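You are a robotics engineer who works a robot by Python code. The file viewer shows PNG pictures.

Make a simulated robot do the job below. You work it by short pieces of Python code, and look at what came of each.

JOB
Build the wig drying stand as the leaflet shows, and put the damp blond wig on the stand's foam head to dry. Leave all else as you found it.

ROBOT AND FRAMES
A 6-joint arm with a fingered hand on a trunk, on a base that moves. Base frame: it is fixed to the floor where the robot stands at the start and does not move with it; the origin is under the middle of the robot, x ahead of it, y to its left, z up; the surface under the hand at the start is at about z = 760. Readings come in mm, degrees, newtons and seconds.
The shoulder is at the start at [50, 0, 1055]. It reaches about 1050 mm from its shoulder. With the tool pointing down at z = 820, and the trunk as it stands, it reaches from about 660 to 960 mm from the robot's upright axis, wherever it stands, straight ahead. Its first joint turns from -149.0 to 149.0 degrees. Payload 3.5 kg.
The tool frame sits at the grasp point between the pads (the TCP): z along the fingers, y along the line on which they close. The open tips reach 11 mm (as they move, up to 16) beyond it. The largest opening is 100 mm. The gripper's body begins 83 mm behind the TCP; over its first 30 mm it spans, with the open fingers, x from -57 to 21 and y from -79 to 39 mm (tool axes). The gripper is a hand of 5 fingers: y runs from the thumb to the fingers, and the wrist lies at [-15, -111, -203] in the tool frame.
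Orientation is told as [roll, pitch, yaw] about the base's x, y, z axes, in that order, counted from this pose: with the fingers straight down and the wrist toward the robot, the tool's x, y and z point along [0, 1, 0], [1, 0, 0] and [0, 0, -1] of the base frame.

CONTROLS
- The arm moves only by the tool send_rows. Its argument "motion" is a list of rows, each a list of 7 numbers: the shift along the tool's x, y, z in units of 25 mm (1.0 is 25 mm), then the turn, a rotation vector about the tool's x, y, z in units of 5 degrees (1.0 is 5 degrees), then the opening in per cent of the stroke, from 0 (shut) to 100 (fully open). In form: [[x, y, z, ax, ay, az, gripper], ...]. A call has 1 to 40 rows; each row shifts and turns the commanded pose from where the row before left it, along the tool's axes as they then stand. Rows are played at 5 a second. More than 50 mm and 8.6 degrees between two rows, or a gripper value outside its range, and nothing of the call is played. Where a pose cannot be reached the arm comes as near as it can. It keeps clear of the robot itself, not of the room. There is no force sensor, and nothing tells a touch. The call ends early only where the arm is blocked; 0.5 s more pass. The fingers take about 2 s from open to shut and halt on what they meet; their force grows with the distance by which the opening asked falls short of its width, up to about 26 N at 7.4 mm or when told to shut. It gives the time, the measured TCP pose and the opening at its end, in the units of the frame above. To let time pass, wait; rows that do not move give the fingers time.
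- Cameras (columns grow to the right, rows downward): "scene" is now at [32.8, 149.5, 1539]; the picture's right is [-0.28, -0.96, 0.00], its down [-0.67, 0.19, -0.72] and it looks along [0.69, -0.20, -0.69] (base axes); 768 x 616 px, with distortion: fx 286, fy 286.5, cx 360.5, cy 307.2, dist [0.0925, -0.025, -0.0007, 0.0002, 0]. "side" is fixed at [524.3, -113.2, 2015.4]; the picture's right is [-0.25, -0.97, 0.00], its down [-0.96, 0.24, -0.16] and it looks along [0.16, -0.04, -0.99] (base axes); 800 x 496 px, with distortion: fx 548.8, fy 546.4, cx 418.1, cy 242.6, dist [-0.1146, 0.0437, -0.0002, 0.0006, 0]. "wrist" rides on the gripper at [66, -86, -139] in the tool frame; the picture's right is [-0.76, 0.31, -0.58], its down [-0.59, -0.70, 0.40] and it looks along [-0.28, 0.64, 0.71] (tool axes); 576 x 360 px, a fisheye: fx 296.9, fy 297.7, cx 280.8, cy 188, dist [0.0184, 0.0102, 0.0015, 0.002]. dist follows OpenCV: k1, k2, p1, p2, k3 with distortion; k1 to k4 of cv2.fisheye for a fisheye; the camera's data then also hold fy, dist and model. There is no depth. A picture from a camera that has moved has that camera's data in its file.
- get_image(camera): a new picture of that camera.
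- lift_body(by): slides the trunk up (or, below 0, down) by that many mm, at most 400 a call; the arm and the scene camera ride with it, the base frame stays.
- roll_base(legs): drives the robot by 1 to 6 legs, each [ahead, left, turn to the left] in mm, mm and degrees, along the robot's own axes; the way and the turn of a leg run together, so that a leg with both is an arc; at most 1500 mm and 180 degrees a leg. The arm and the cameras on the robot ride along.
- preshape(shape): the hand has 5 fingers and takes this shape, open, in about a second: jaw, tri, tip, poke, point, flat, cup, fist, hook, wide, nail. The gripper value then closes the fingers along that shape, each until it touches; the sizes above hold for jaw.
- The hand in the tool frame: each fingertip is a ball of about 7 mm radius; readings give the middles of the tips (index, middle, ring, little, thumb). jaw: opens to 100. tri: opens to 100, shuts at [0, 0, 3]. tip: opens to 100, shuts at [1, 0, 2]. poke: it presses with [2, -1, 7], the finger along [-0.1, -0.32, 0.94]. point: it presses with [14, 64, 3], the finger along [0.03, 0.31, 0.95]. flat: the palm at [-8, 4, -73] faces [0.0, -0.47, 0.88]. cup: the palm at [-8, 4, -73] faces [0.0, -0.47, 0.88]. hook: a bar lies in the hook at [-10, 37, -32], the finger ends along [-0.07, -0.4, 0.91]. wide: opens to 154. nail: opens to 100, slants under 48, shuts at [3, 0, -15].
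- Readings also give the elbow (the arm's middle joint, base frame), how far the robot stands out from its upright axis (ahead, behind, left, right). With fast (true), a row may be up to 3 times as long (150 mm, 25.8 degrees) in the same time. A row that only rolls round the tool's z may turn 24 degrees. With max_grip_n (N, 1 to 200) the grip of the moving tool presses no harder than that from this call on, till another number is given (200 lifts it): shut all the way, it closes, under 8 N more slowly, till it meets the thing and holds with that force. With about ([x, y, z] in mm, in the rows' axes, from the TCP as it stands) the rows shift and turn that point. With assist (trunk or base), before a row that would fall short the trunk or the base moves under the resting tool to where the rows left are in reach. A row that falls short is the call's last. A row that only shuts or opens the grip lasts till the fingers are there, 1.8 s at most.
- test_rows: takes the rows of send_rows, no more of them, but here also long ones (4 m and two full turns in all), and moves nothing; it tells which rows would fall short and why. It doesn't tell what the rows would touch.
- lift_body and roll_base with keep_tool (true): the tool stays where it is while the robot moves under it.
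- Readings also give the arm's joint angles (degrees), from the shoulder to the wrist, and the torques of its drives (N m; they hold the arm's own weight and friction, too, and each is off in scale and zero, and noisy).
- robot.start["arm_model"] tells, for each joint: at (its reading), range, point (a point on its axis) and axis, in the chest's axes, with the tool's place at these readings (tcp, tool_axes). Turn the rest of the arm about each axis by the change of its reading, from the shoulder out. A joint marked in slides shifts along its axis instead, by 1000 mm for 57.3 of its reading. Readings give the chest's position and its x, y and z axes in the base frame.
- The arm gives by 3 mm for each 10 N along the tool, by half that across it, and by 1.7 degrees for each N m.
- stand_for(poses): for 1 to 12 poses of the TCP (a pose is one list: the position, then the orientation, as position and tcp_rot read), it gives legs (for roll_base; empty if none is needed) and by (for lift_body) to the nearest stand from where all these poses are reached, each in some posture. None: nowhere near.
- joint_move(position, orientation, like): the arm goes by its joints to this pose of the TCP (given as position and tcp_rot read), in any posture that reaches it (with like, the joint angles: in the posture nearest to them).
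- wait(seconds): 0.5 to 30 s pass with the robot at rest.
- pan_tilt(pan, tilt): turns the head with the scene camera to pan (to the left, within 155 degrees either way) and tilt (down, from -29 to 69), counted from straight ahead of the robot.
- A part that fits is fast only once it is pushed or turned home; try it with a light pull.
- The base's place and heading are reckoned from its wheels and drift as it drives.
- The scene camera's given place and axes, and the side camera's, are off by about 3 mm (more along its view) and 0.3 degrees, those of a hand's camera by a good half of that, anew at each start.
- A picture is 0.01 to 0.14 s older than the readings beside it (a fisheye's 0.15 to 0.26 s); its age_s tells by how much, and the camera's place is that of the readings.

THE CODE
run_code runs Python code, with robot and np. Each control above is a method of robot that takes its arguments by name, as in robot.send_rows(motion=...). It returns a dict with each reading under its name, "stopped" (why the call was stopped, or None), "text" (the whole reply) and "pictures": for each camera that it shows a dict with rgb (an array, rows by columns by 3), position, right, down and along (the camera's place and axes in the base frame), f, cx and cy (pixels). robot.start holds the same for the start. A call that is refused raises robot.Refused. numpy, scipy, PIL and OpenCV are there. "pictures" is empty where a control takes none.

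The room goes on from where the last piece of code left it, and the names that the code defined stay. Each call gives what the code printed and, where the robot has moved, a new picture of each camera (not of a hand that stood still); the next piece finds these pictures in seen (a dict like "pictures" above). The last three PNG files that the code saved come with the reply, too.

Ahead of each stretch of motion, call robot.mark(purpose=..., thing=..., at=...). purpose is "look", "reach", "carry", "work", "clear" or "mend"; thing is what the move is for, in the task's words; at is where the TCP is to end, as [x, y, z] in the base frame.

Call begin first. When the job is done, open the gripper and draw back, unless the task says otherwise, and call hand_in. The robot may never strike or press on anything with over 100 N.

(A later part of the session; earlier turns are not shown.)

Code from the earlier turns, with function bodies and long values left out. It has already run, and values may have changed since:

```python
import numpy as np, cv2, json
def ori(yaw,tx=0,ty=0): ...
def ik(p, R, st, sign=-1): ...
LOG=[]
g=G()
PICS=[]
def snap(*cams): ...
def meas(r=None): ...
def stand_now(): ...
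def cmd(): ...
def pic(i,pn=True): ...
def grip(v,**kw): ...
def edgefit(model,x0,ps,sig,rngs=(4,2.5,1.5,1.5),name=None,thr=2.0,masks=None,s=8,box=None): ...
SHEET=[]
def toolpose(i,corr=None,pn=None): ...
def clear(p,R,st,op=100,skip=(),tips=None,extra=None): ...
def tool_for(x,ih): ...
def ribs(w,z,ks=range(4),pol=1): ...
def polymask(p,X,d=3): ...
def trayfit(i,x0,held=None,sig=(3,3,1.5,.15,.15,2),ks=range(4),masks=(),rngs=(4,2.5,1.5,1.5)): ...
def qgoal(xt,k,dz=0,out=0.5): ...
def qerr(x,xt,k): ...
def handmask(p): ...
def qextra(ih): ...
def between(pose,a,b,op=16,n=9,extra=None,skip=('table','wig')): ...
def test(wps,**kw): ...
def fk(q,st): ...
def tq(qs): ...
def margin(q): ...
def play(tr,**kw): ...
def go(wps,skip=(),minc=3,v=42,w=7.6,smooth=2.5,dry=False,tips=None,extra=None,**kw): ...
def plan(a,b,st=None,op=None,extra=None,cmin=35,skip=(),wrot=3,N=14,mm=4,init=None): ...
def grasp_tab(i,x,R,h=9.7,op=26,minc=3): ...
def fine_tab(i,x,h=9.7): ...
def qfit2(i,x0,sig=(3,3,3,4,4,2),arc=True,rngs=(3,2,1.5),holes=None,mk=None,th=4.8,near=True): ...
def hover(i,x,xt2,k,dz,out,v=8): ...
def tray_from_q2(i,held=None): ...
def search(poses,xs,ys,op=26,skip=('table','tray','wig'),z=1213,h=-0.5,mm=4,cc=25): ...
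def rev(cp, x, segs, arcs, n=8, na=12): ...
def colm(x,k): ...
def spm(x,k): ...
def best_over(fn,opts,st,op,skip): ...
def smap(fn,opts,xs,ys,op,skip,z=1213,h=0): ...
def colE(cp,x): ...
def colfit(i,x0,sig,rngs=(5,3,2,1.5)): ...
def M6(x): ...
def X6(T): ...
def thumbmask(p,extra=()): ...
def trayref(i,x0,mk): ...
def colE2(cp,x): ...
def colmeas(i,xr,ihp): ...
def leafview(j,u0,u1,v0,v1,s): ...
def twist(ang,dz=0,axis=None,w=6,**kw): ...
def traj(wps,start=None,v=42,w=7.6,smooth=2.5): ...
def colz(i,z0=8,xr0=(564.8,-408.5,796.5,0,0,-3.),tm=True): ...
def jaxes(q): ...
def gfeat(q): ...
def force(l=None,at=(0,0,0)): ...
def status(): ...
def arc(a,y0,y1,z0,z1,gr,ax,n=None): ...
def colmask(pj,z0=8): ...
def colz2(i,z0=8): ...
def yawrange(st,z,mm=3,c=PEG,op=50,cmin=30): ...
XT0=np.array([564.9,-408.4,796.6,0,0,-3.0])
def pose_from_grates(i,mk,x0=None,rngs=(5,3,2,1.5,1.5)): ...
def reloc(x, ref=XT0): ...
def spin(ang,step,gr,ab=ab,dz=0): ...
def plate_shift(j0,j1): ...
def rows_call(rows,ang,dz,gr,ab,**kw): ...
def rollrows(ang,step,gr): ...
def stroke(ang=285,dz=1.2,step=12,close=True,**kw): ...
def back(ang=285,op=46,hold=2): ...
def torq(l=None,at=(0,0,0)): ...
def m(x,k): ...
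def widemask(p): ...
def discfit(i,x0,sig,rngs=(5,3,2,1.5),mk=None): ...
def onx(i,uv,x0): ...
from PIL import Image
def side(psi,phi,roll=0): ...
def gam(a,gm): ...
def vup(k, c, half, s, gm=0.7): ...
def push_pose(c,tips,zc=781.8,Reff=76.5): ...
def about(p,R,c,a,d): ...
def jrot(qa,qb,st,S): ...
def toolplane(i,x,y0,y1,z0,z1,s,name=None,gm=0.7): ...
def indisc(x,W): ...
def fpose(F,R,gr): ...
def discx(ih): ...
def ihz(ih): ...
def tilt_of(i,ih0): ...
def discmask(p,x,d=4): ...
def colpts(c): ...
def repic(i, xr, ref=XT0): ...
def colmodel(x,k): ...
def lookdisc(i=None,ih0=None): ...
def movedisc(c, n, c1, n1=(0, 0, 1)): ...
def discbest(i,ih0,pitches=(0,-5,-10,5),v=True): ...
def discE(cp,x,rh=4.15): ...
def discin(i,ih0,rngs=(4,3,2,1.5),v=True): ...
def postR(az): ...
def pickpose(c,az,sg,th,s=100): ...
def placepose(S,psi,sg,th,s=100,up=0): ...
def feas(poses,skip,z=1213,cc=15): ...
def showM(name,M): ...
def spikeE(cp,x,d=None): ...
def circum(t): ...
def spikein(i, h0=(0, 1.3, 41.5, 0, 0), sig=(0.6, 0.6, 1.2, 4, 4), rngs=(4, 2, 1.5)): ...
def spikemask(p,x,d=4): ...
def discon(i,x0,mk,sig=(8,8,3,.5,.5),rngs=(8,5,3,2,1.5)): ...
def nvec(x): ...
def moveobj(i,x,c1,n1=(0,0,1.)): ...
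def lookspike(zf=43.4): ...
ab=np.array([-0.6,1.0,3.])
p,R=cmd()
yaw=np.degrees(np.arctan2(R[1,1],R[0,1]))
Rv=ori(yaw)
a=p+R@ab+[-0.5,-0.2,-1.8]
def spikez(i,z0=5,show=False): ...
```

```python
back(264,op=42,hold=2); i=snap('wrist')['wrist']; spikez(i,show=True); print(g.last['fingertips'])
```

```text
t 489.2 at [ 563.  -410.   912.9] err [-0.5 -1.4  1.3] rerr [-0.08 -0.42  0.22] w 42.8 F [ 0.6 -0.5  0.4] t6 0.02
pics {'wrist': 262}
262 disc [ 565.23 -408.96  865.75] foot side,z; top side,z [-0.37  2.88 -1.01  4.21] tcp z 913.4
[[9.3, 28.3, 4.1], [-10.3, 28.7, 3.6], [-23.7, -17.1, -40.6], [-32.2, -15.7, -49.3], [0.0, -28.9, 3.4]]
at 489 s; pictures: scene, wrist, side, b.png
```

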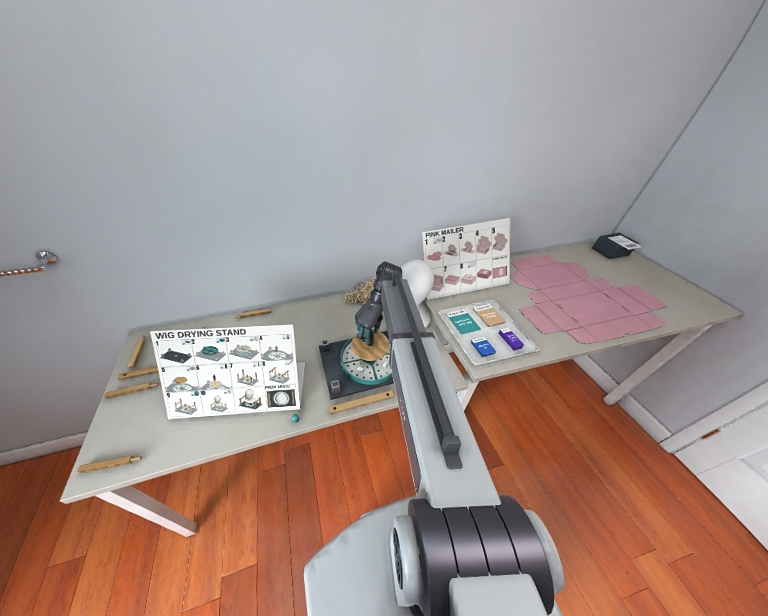

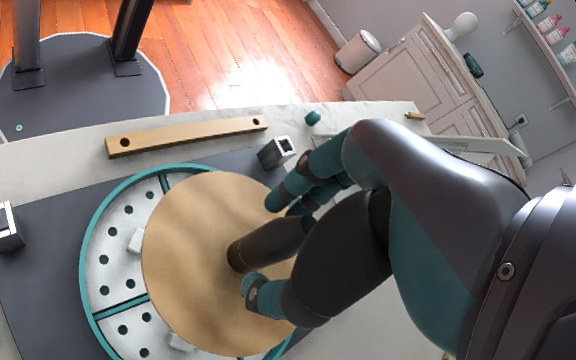

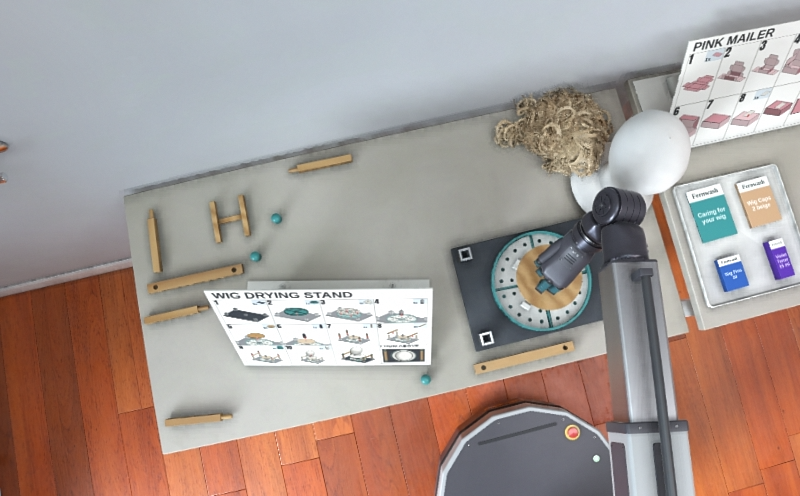

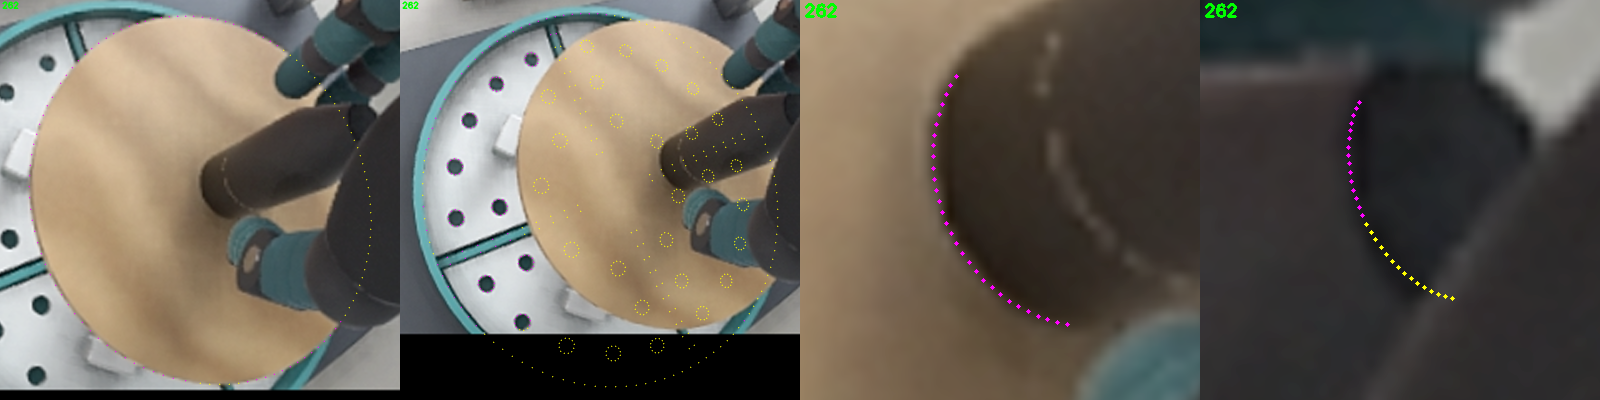

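```python
for k in range(2):
    stroke(264,dz=1.1,step=13,close=True); tq=torq(); print(tq,g.last['fingertips'])
    if abs(tq[3])>0.2: break
    back(264,op=42,hold=2); i=snap('wrist')['wrist']; o=spikez(i,z0=2.5-k,show=True)
```

```text
t 495.6 at [ 563.1 -409.4  910.3] err [-1.5 -2.1 -0.2] rerr [-0.29 -0.12  0.02] w 14.2 F [ 3.5 -1.2  0. ] t6 -0.07
[ 3.49 -1.26  0.04  0.03] [[7.8, 13.9, 3.8], [-11.1, 14.5, 3.7], [-22.8, -19.0, -55.3], [-32.1, -17.4, -63.1], [-2.6, -15.0, 2.0]]
t 500.4 at [ 562.9 -410.7  911.2] err [-0.7 -2.1  0.7] rerr [ 0.08 -0.3   0.02] w 39.7 F [ 0.9 -0.5  0.6] t6 0.04
pics {'wrist': 263}
263 disc [ 565.45 -408.6   865.32] foot side,z; top side,z [-0.05  2.24 -0.78  3.56] tcp z 912.8
t 506.7 at [ 564.1 -409.9  910.4] err [-0.5 -2.6  1. ] rerr [-0.37 -0.18 -0.18] w 7.7 F [ 3.4 -5.1 -0.3] t6 -0.21
[ 3.34 -5.2  -0.33  0.01] [[11.2, 8.3, 2.6], [-11.9, 15.4, 3.6], [-22.9, -19.8, -54.9], [-31.5, -17.2, -63.1], [1.3, -15.1, 3.1]]
t 511.7 at [ 562.6 -409.   911.2] err [-1.  -0.4  1.8] rerr [-0.36 -0.36  0.42] w 42.7 F [ 0.4 -0.  -0.7] t6 0.04
pics {'wrist': 264}
264 disc [ 565.4  -408.64  865.42] foot side,z; top side,z [-0.14  1.32 -0.55  2.48] tcp z 909.6
at 512 s; pictures: scene, wrist, side, b.png
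```

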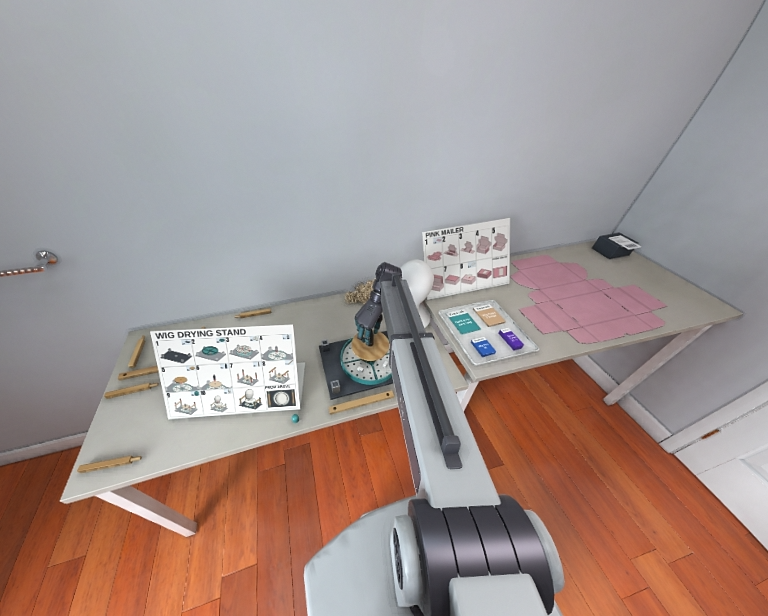

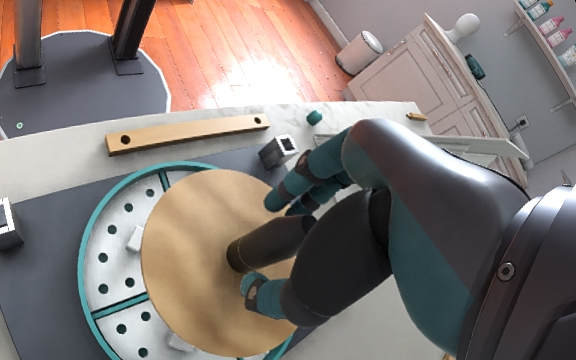

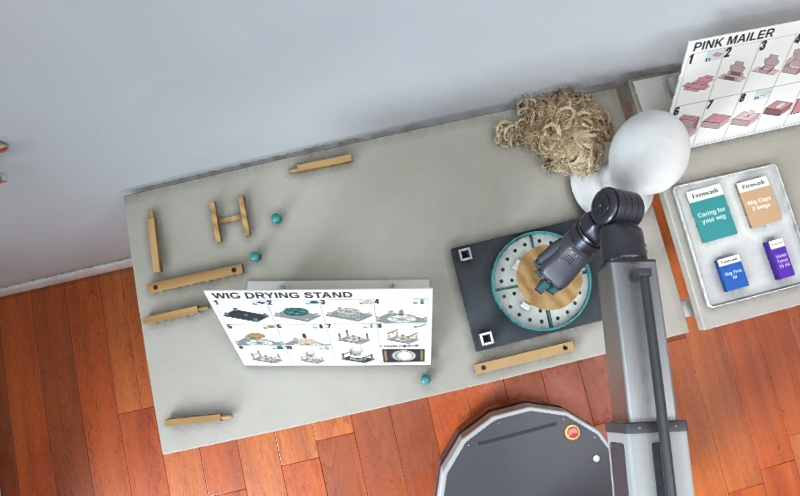

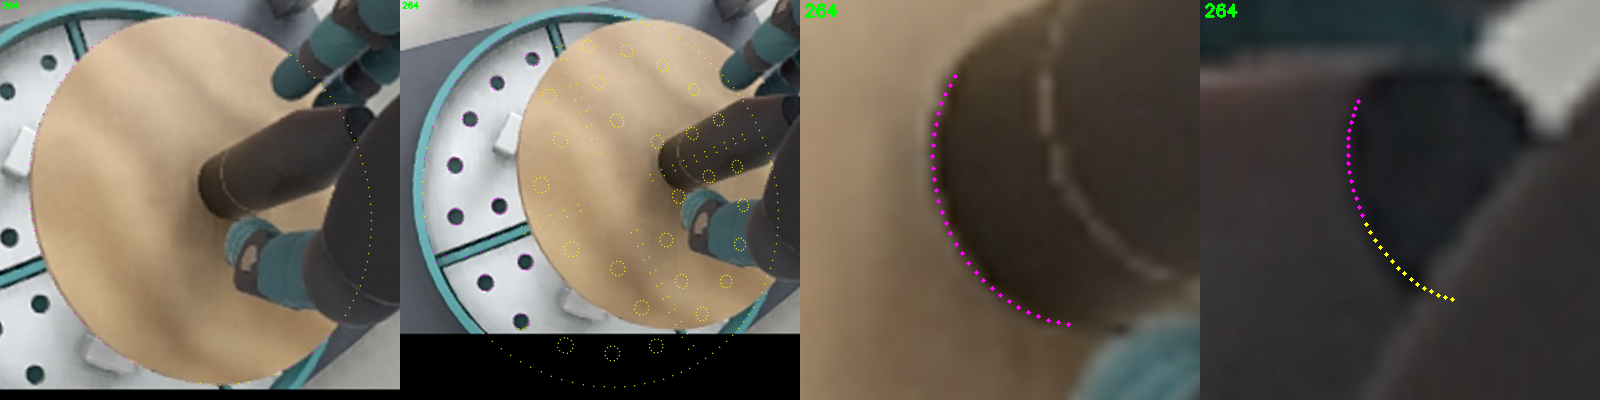

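```python
for k in range(2):
    stroke(264,dz=0.9,step=12,close=True,max_grip_n=21); tq=torq(); print(tq,g.last['fingertips'])
    if abs(tq[3])>0.12: break
    back(264,op=42,hold=2); i=snap('wrist')['wrist']; o=spikez(i,z0=0.5,show=True)
```

```text
t 518.4 at [ 563.9 -407.2  909.2] err [-0.8  0.1  0.7] rerr [-0.1  -0.35  0.02] w 15.0 F [ 1.2 -1.4  0.1] t6 -0.07
[ 1.22 -1.38  0.12  0.  ] [[7.8, 15.3, 3.6], [-9.7, 14.5, 2.9], [-23.3, -19.5, -55.0], [-32.3, -16.8, -62.6], [1.2, -15.7, 3.3]]
t 523.2 at [ 561.6 -409.5  909.5] err [-1.9 -0.8  1. ] rerr [-0.27 -0.31  0.62] w 44.0 F [ 0.4  0.1 -0.4] t6 0.03
pics {'wrist': 265}
265 disc [ 565.48 -408.1   865.2 ] foot side,z; top side,z [-0.07  1.33 -0.6   2.66] tcp z 909.8
t 530.0 at [ 563.7 -407.5  910.4] err [-1.  -0.2  2.8] rerr [-0.43 -0.1   0.22] w 15.5 F [-1.  -0.7 -0.1] t6 0.02
[-1.07 -0.78 -0.1   0.05] [[7.9, 15.1, 4.7], [-7.4, 16.6, 4.6], [-22.9, -19.6, -54.2], [-31.3, -17.3, -62.9], [0.0, -15.7, 2.0]]
t 535.1 at [ 562.7 -409.   908.1] err [-0.9 -0.4  0.5] rerr [-0.36 -0.    0.12] w 41.9 F [ 0.2 -0.2  0.5] t6 0.02
pics {'wrist': 266}
266 disc [ 565.49 -408.67  865.45] foot side,z; top side,z [-0.14 -0.65 -0.75  0.74] tcp z 909.2
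at 535 s; pictures: scene, wrist, side, b.png
```

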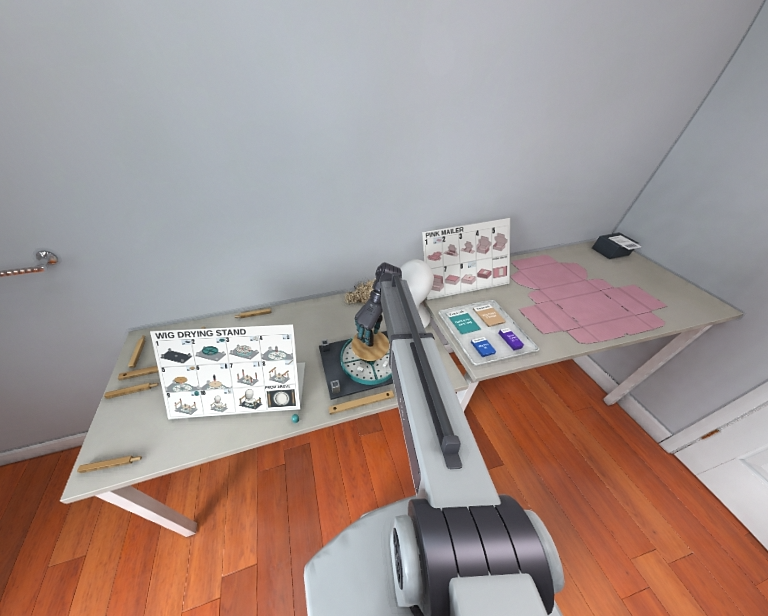

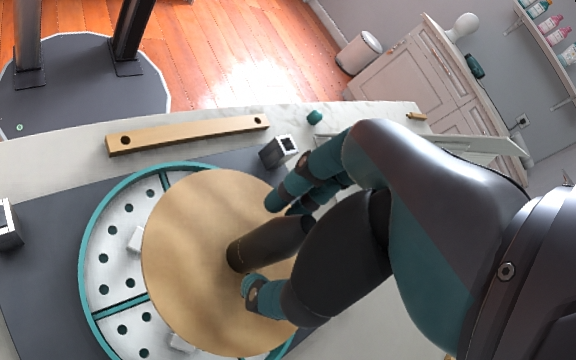

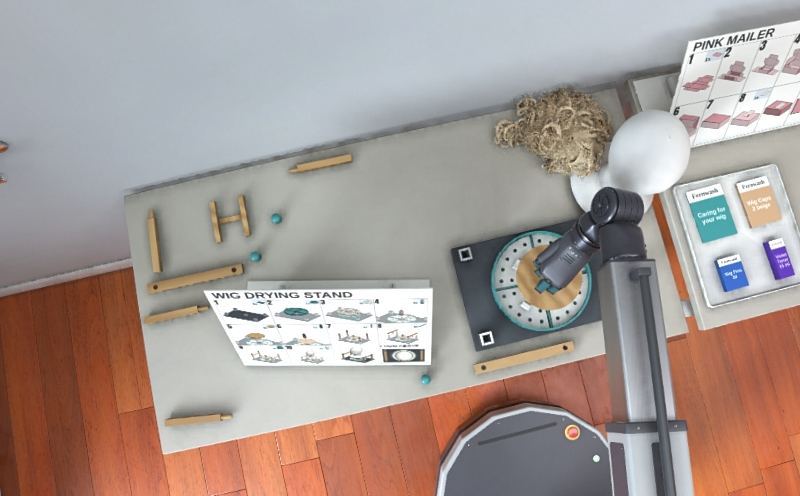

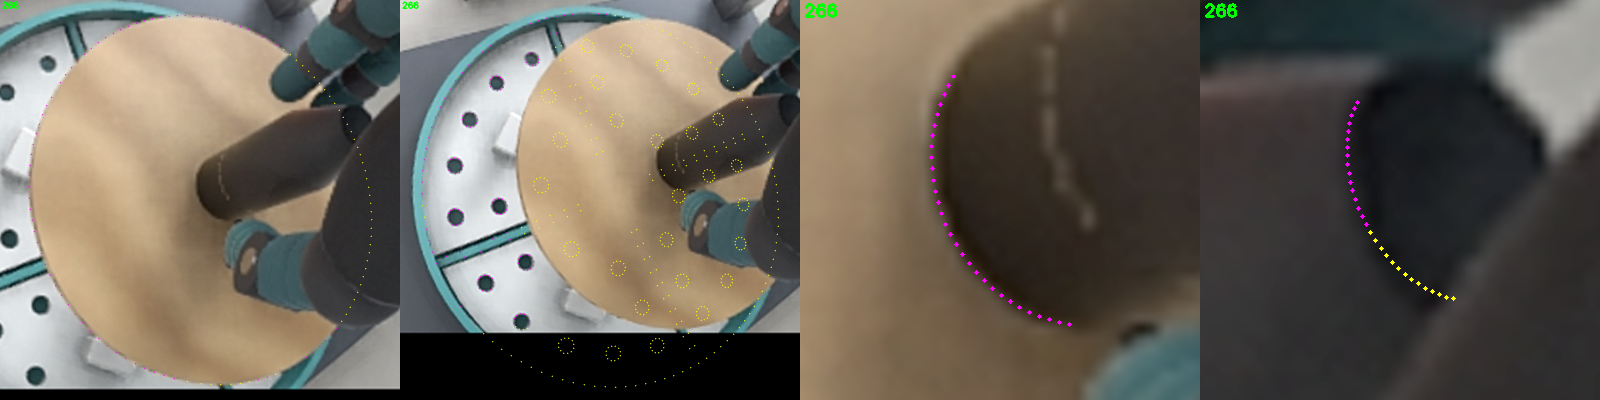

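```python
tot=0
for k,a in enumerate((110,50,50,54)):
    stroke(a,dz=0.4 if k==0 else 0,step=10,close=(k==0),max_grip_n=200); tot+=a; tq=torq(); print(tot,tq,g.last['fingertips'])
    if abs(tq[3])>0.2: break
i=snap('wrist')['wrist']; o=spikez(i,z0=0,show=True)
```

```text
t 539.6 at [ 562.8 -408.9  907.6] err [ 0.4 -1.8  0.4] rerr [-0.29 -0.49  0.11] w 13.1 F [ 5.8 -4.1 -1.5] t6 0.18
110 [ 5.8  -4.02 -1.39  0.04] [[10.4, 12.6, 3.7], [-5.4, 13.4, 4.3], [-23.1, -19.7, -54.8], [-32.6, -17.3, -63.6], [-1.5, -17.2, 1.5]]
t 541.4 at [ 562.  -407.   908.8] err [-1.1 -0.6  1.6] rerr [-0.09 -0.3   0.62] w 13.1 F [ 2.3 -1.4 -0. ] t6 0.07
160 [ 2.49 -1.32 -0.3   0.14] [[6.1, 14.9, 4.6], [-13.2, 12.5, 3.0], [-23.1, -19.7, -54.8], [-32.6, -17.3, -63.6], [-1.2, -16.5, 2.2]]
t 543.1 at [ 559.  -408.6  907.6] err [-5.1 -2.2  0.4] rerr [-0.28 -0.22  0.62] w 10.7 F [-6.5 -6.2  0.2] t6 0.27
210 [-6.47 -6.38  0.15  0.14] [[8.2, 14.3, 3.5], [-5.1, 13.2, 4.6], [-23.1, -19.7, -54.8], [-32.6, -17.3, -63.6], [-5.8, -16.0, 2.5]]
t 544.9 at [ 557.7 -405.2  908.3] err [-6.9  2.1  1.1] rerr [-0.21  0.09  0.42] w 5.8 F [-20.3   2.1  -2.1] t6 0.35
264 [-20.29   2.27  -2.13   0.01] [[1.7, 12.7, 2.9], [-10.1, 3.6, 2.0], [-23.1, -19.7, -54.8], [-32.6, -17.3, -63.6], [-10.8, -4.3, -0.9]]
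pics {'wrist': 267}
267 disc [ 565.05 -409.45  865.79] foot side,z; top side,z [-0.4  -0.2  -0.95  0.25] tcp z 909.0
at 545 s; pictures: scene, wrist, side, b.png
```

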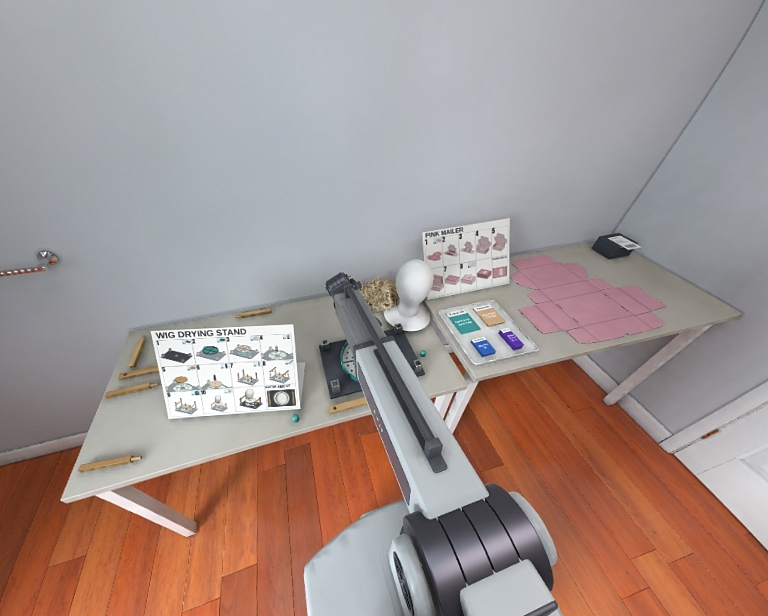

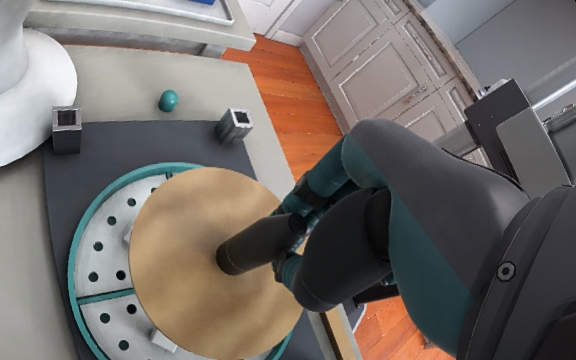

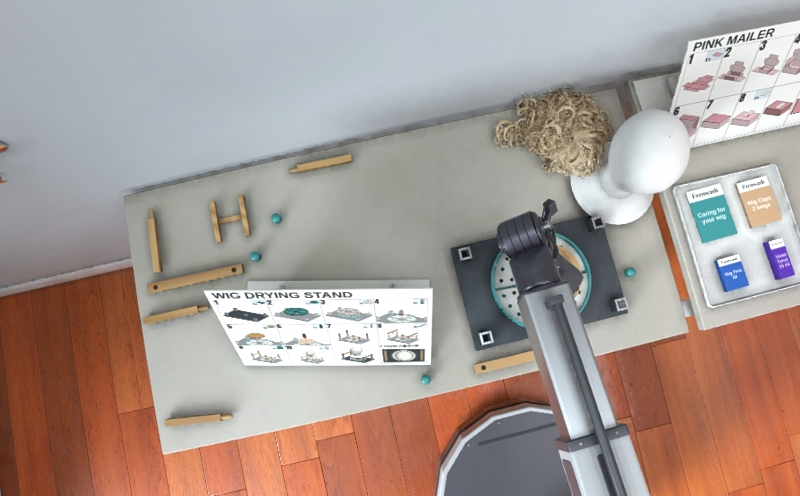

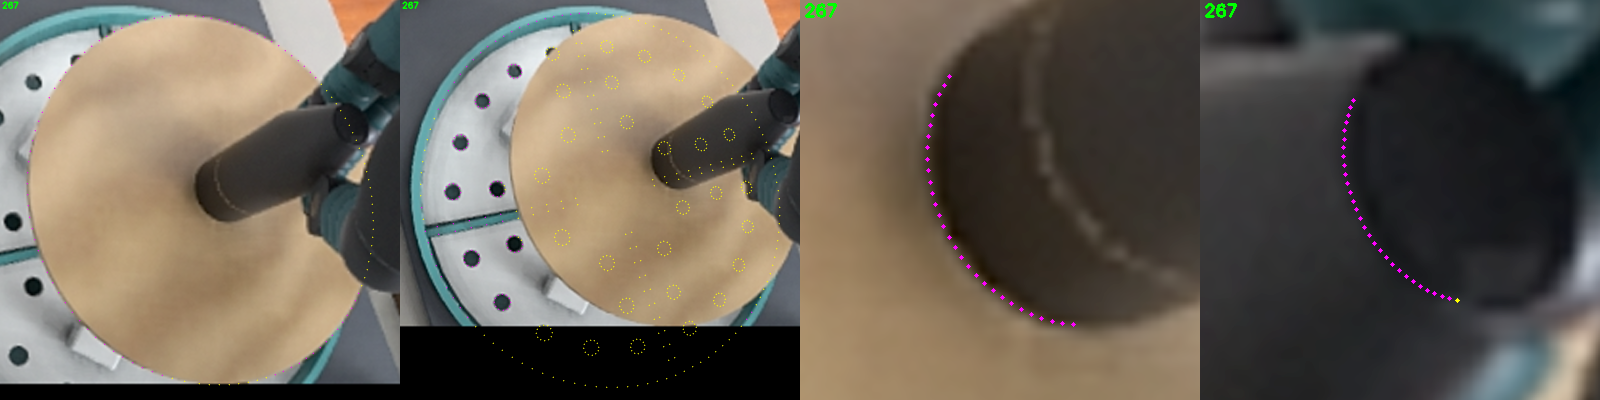

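```python
robot.mark(purpose='mend',thing='black spike, fingers slipped round it',at=[565,-408,908])
grip(44)
ids=snap('wrist','side'); i=ids['wrist']; o=spikez(i,z0=0,show=True)
print(plate_shift(153,ids['side'])); print(plate_shift(153,254))
```

```text
t 546.1 at [ 564.6 -406.7  908.6] err [-0.1  0.6  1.4] rerr [-0.02 -0.28  0.32] w 45.1 F [-0.3  0.1  0.4] t6 0.01
  tips [[8.8, 29.0, 3.8], [-8.3, 29.6, 4.7], [-24.0, -16.5, -41.9], [-32.5, -16.2, -49.4], [0.3, -30.6, 2.9]]
pics {'wrist': 268, 'side': 269}
268 disc [ 564.75 -409.61  865.2 ] foot side,z; top side,z [-0.55 -0.28 -1.22  0.66] tcp z 907.6
plate shift [('BL', [1.7, -0.2]), ('FL', [1.7, 0.1]), ('FR', [1.0, 0.6]), ('BR', [1.2, -0.1])]
None
plate shift [('BL', [0.0, 0.0]), ('FL', [0.0, 0.0])]
None
at 546 s; pictures: scene, wrist, side, b.png
```

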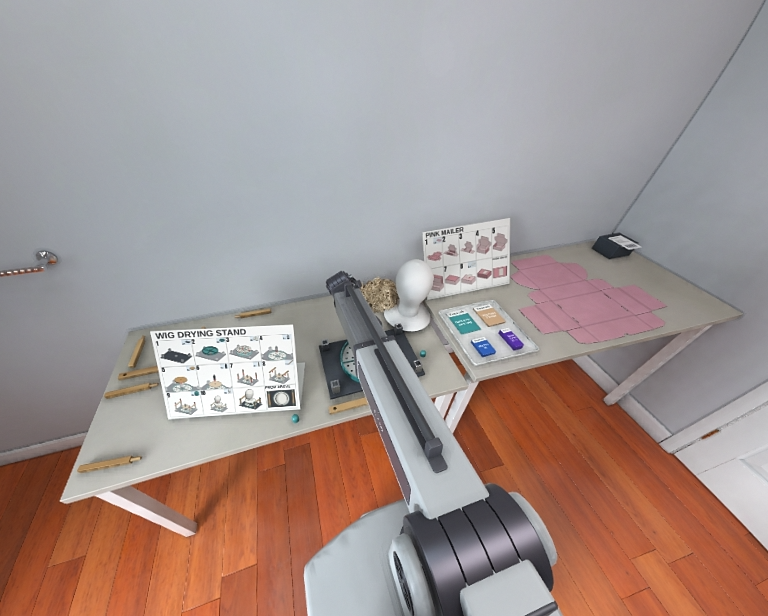

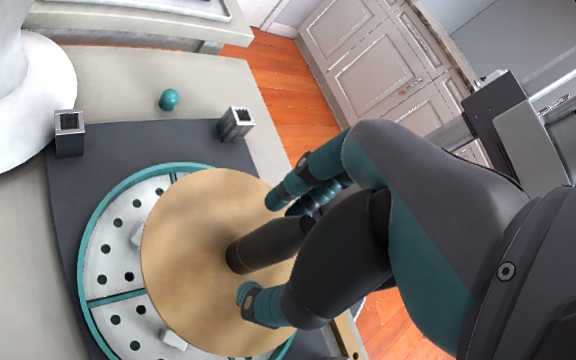

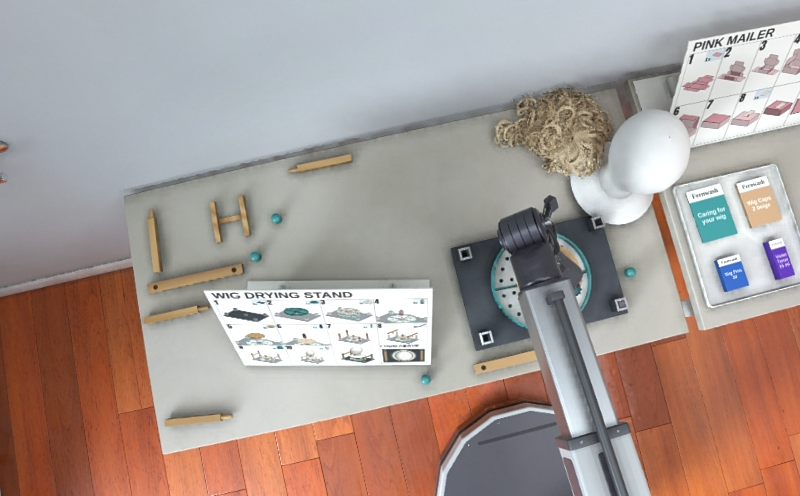

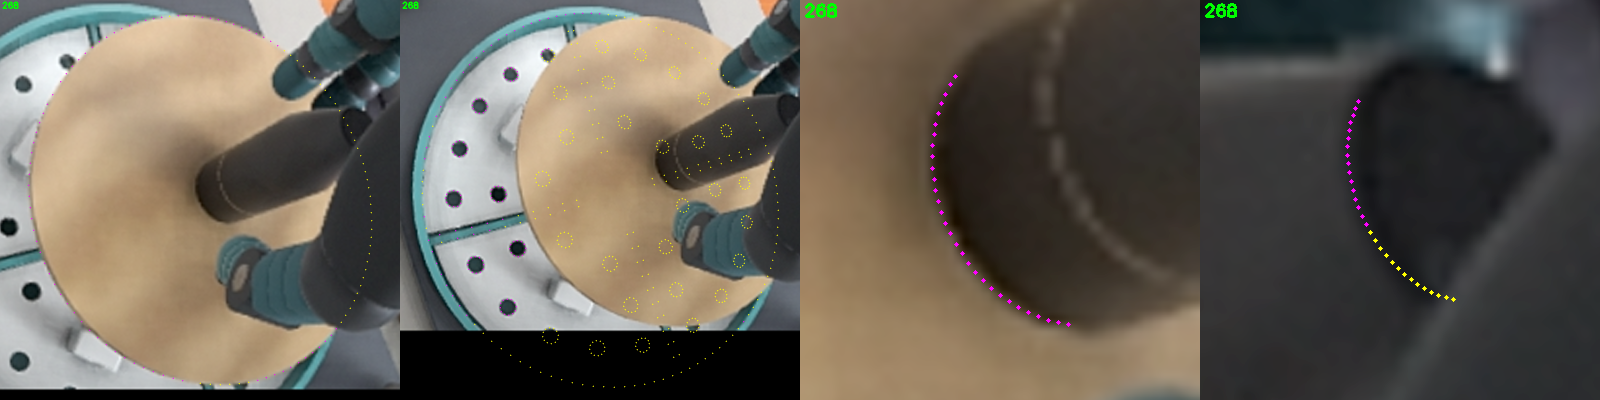

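```python
for k,l in enumerate(LOG):
    if 322<l['time_s']<354 or l['time_s']>536: print(k,round(l['time_s'],1),l['position'],l['tcp_rot'][2],l['gripper_width'],torq(l),[l['fingertips'][j] for j in (0,1,4)])
for i in (261,267,268):
    pp=pic(i); T,R=toolpose(i); c0=np.r_[(T+R@ab)[:2],865.5]; sm=spikemask(pp,np.r_[c0,0,0],8); SHEET.clear()
    xr=pose_from_grates(i,handmask(pp)|sm|discmask(pp,[566,-408,865.5,0,0],6),x0=XT0+[1,0,0,0,0,0],rngs=(8,5,3,2,1.5)); print(i,xr,g.fit['rms'],g.fit['n'],PICS[i]['rpy'])
Image.fromarray(np.hstack([cv2.resize(PICS[k]['rgb'][90:360,30:330],None,fx=1.8,fy=1.8,interpolation=cv2.INTER_CUBIC) for k in (261,267,268)])).save('a.png')
```

```text
120 323.2 [567.8, -404.8, 843.5] 103.3 48.1 [ 0.37 -0.36 -0.18  0.03] [[9.3, 30.1, 4.3], [-9.3, 30.5, 2.7], [-0.7, -30.5, 1.7]]
121 324.4 [567.6, -403.1, 842.7] 103.3 39.6 [ 0.11 -0.12  0.   -0.  ] [[9.0, 27.0, 3.8], [-9.1, 27.1, 3.1], [0.5, -28.4, 3.1]]
122 330.9 [567.7, -401.0, 841.6] 178.4 22.8 [-3.57  4.3   0.85  0.22] [[9.6, 19.8, 4.3], [-10.4, 17.1, 2.9], [-4.3, -15.7, 1.0]]
123 336.1 [567.3, -403.7, 842.1] 102.9 47.1 [-0.08 -0.24  0.31  0.03] [[8.9, 29.5, 3.7], [-8.8, 30.2, 3.7], [0.4, -31.4, 2.9]]
124 339.2 [565.4, -403.7, 841.9] 79.3 20.6 [-1.26 -1.05  0.41  0.2 ] [[10.3, 16.6, 3.6], [-8.8, 17.0, 4.0], [-5.9, -18.2, 2.0]]
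125 340.7 [569.0, -405.0, 841.1] 64.6 15.3 [ 5.7  -4.29  6.72  0.29] [[11.2, 17.0, 4.7], [-10.3, 11.0, 3.0], [-4.7, -17.5, 2.0]]
126 341.9 [569.9, -406.8, 840.4] 43.9 14.3 [11.71 -9.15  4.15 -0.2 ] [[10.1, 18.0, 3.7], [-11.6, 9.1, 1.4], [-8.4, -13.0, 0.4]]
127 343.0 [569.7, -408.5, 839.5] 23.8 13.3 [ 13.36 -13.32   3.4   -0.11] [[10.6, 15.6, 4.5], [-8.7, 9.5, 0.3], [-11.3, -9.5, -1.6]]
128 344.3 [564.9, -403.6, 838.5] 24.0 52.4 [ 0.32 -0.07 -0.61 -0.05] [[7.9, 32.3, 3.9], [-8.5, 33.1, 3.7], [-0.2, -32.7, 3.0]]
129 346.9 [568.1, -404.2, 841.8] 103.1 48.5 [ 0.43 -0.43  0.14  0.03] [[8.0, 31.3, 3.2], [-8.5, 31.5, 3.4], [0.1, -31.3, 2.6]]
130 348.0 [566.5, -403.3, 842.3] 103.0 35.6 [ 0.01 -0.05 -0.04  0.  ] [[9.0, 24.5, 4.3], [-9.4, 24.1, 2.8], [0.4, -23.8, 2.2]]
131 350.1 [565.3, -404.2, 840.6] 93.4 20.3 [-0.87 -0.88  3.58  0.1 ] [[8.9, 17.6, 3.8], [-8.5, 17.5, 3.4], [-3.2, -18.4, 1.7]]
132 351.2 [565.2, -403.3, 840.6] 83.6 18.0 [-1.56 -2.4   3.32  0.3 ] [[9.3, 15.7, 2.9], [-10.1, 15.7, 3.0], [-5.0, -17.6, 2.4]]
133 351.9 [565.0, -404.0, 841.0] 83.5 17.3 [-1.86 -3.3  -7.73  0.27] [[9.3, 15.7, 2.9], [-10.1, 15.7, 3.0], [-4.5, -18.4, 2.0]]
134 353.1 [566.5, -403.3, 840.4] 71.8 17.4 [-2.   -2.22  0.44  0.53] [[10.5, 16.0, 3.5], [-11.8, 16.5, 3.4], [-5.2, -17.2, 2.1]]
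192 539.6 [566.5, -405.2, 907.6] 15.3 13.1 [ 5.8  -4.02 -1.39  0.04] [[10.4, 12.6, 3.7], [-5.4, 13.4, 4.3], [-1.5, -17.2, 1.5]]
193 541.4 [565.7, -403.3, 908.8] -34.2 13.1 [ 2.49 -1.32 -0.3   0.14] [[6.1, 14.9, 4.6], [-13.2, 12.5, 3.0], [-1.2, -16.5, 2.2]]
194 543.1 [562.7, -405.0, 907.6] -84.2 10.7 [-6.47 -6.38  0.15  0.14] [[8.2, 14.3, 3.5], [-5.1, 13.2, 4.6], [-5.8, -16.0, 2.5]]
195 544.9 [561.4, -401.6, 908.3] -138.4 5.8 [-20.29   2.27  -2.13   0.01] [[1.7, 12.7, 2.9], [-10.1, 3.6, 2.0], [-10.8, -4.3, -0.9]]
196 546.1 [568.3, -403.0, 908.6] -138.5 45.1 [-0.26  0.06  0.44  0.01] [[8.8, 29.0, 3.8], [-8.3, 29.6, 4.7], [0.3, -30.6, 2.9]]
261 [ 562.46 -408.08  797.21   -0.23   -0.01   -5.67] 0.2677681801399902 119 [   0.3    0.1 -138.7]
267 [ 564.98 -407.93  795.61   -0.21    0.16   -5.02] 0.2877664874912971 124 [   0.1   -0.2 -138.4]
268 [ 564.8  -405.    797.6    -0.37    0.1    -3.05] 0.264116422923894 127 [   0.2    0.2 -138.5]
at 546 s; pictures: a.png
```

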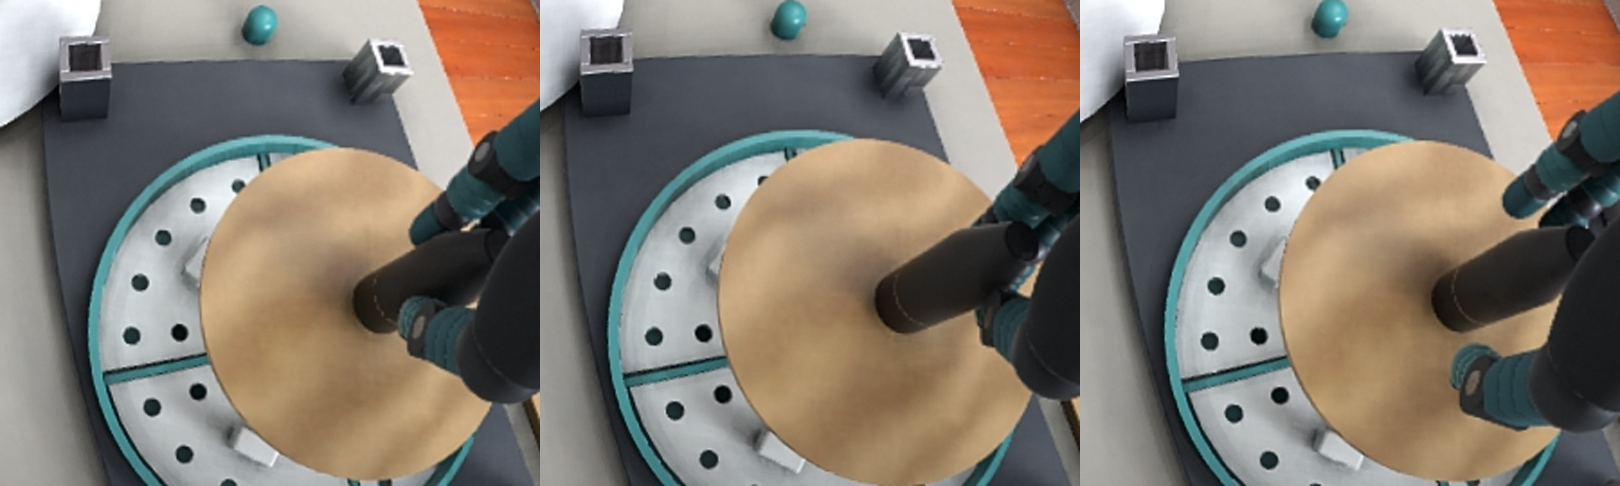

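```python
robot.mark(purpose='work',thing='black spike, tighten and try it',at=[566,-408,908])
back(170,op=40,hold=2); i=snap('wrist')['wrist']; pp=pic(i); T,R=toolpose(i); c0=np.r_[(T+R@ab)[:2],865.5]; sm=spikemask(pp,np.r_[c0,0,0],8); SHEET.clear()
xr=pose_from_grates(i,handmask(pp)|sm|discmask(pp,[566,-408,865.5,0,0],6),x0=XT0+[1,0,0,0,0,0],rngs=(8,5,3,2,1.5)); ax=xr[:2]+np.array([565.3,-408.8])-XT0[:2]; print(xr,'axis in tool',R.T@(np.r_[ax,T[2]]-T))
```

```text
t 549.1 at [ 561.2 -408.3  907.8] err [-1.2 -0.9  0.6] rerr [-0.07 -0.27  0.52] w 41.1 F [ 1.1 -0.  -1.1] t6 0.04
pics {'wrist': 270}
[ 563.9  -407.62  797.56    0.9     0.01   -2.99] axis in tool [-1.31  2.86  0.01]
at 549 s; pictures: scene, wrist, side
```

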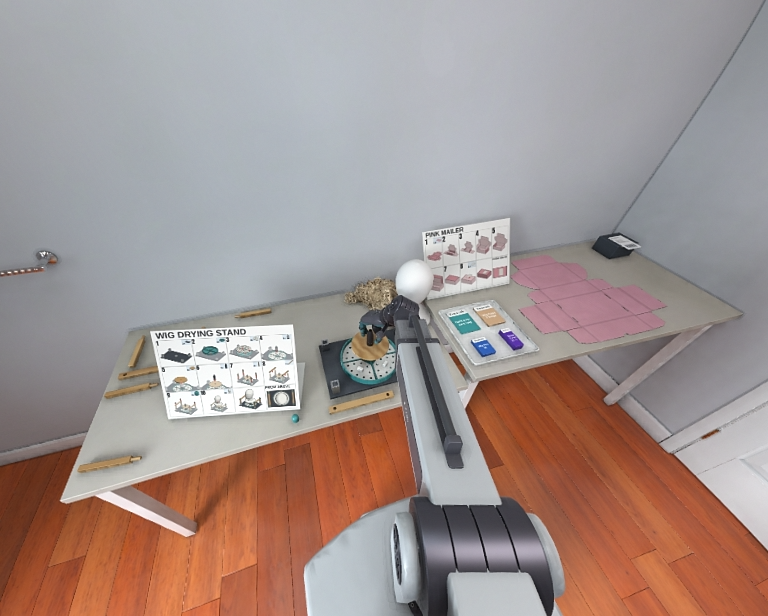

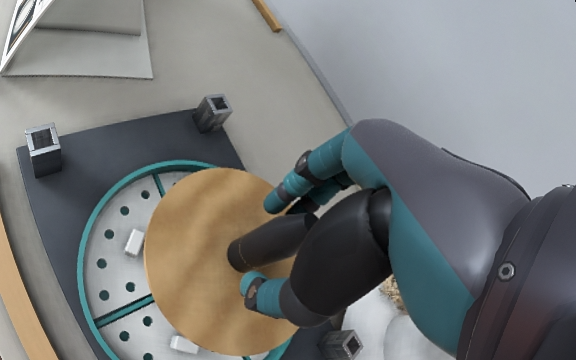

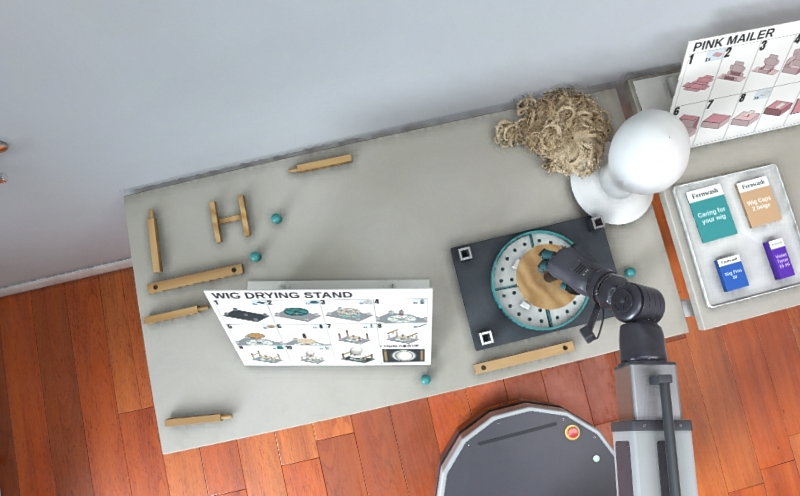

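```python
p,R=cmd(); g.hold=0
go([(p+R@np.array([0,1.7,0]),R,30,3)],skip=('spike','spk2','column'),smooth=0.5); g.hold=1
ab=np.array([-1.0,1.0,3.])
for k,a in enumerate((14,12,10)):
    stroke(a,dz=0,step=7,close=(k==0)); tq=torq(); print(tq,[g.last['fingertips'][j] for j in (0,1,4)])
    if abs(tq[3])>0.3 or g.last['fingertips'][4][0]<-6: break
```

```text
rows 2 margin 23.4 jump 0 qmin [ 15.  79.   0.   4.  31. -56. -58.] qmax [ 15.  79.   0.   4.  31. -56. -58.] {}
t 551.0 at [ 563.  -407.7  908.7] err [-0.8 -1.1  1.5] rerr [ 0.01 -0.22  0.42] w 30.8 F [ 0.4 -0.   0. ] t6 -0.01
t 552.7 at [ 563.1 -407.6  908.5] err [-0.9 -1.3  1.3] rerr [ 0.11 -0.38  0.32] w 13.4 F [ 0.2  1.7 -2.4] t6 0.0
[ 0.32  1.82 -2.28  0.05] [[9.1, 12.3, 2.9], [-4.5, 16.0, 4.4], [-3.5, -16.5, 2.5]]
t 553.7 at [ 562.1 -405.9  907.6] err [-2.   0.2  0.4] rerr [ 0.04 -0.5   0.62] w 10.2 F [-2.1  2.8 -0. ] t6 0.09
[-1.65  3.37  0.23  0.25] [[10.3, 12.6, 3.0], [-11.8, 14.7, 4.1], [-4.1, -14.8, 1.5]]
t 554.7 at [ 562.3 -406.7  907.7] err [-2.  -0.8  0.5] rerr [-0.12 -0.19  0.62] w 12.3 F [ 2.2 -2.6 -0.7] t6 0.21
[ 2.54 -2.08 -0.65  0.22] [[8.0, 14.2, 4.0], [-6.0, 14.9, 3.9], [-3.9, -16.2, 2.0]]
at 555 s; pictures: scene, wrist, side
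```

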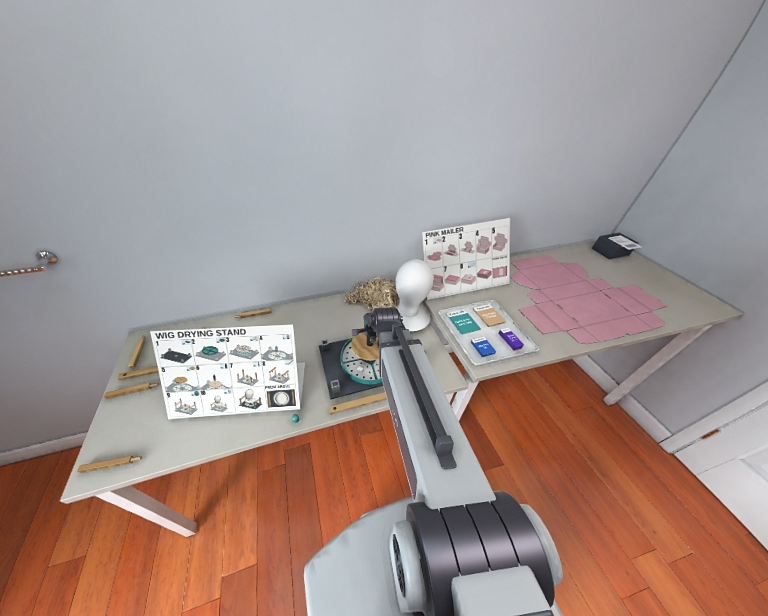

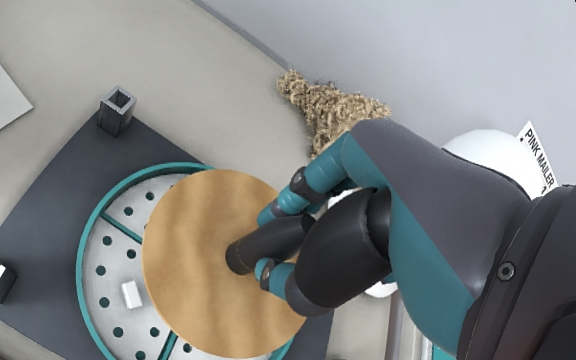

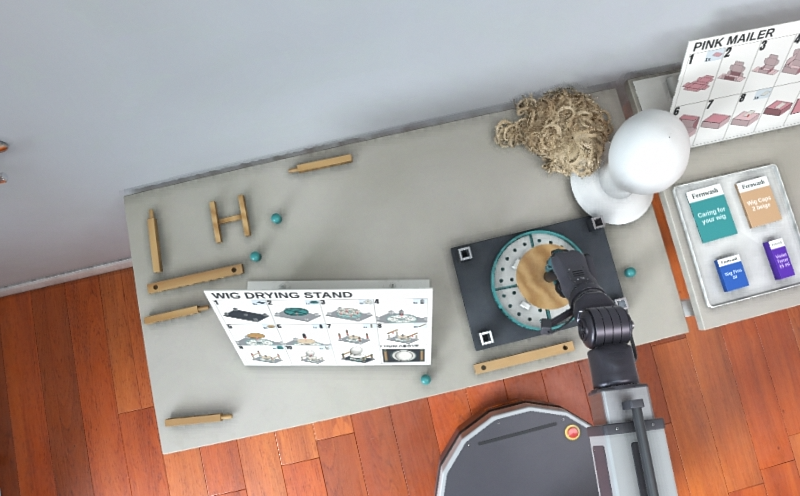

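```python
stroke(14,dz=0,step=7,close=False); print(torq(),[g.last['fingertips'][j] for j in (0,1,4)])
p,R=cmd(); g.hold=1
go([(p+[0,0,3.5],R,0,2)],skip=('spike','spk2','column'),smooth=0.5); print(torq(),[g.last['fingertips'][j] for j in (0,1,4)])
i=snap('wrist')['wrist']; o=spikez(i,z0=0,show=True)
```

```text
t 555.8 at [ 563.6 -409.3  907.6] err [-1.  -3.6  0.4] rerr [-0.17 -0.47  0.72] w 12.5 F [ 2.2 -7.6 -4. ] t6 0.14
[ 1.96 -7.83 -3.9  -0.1 ] [[8.4, 15.3, 4.2], [-7.3, 12.9, 2.1], [-5.0, -15.1, 2.1]]
rows 4 margin 11.1 jump 0 qmin [  5.  79.   0.   2. -13. -43.  21.] qmax [  5.  79.   0.   2. -13. -43.  21.] {}
t 556.7 at [ 563.5 -409.4  908.1] err [-1.  -3.7 -2.6] rerr [-0.22 -0.03  0.12] w 12.4 F [-0.9 -8.3 -9.1] t6 0.26
[-1.13 -8.52 -8.98 -0.11] [[8.4, 15.3, 4.2], [-6.0, 13.3, 3.4], [-5.0, -15.1, 2.1]]
pics {'wrist': 271}
271 disc [ 565.55 -409.3   865.18] foot side,z; top side,z [ 0.17 -3.05 -0.7  -1.32] tcp z 907.7
at 557 s; pictures: scene, wrist, side, b.png
```

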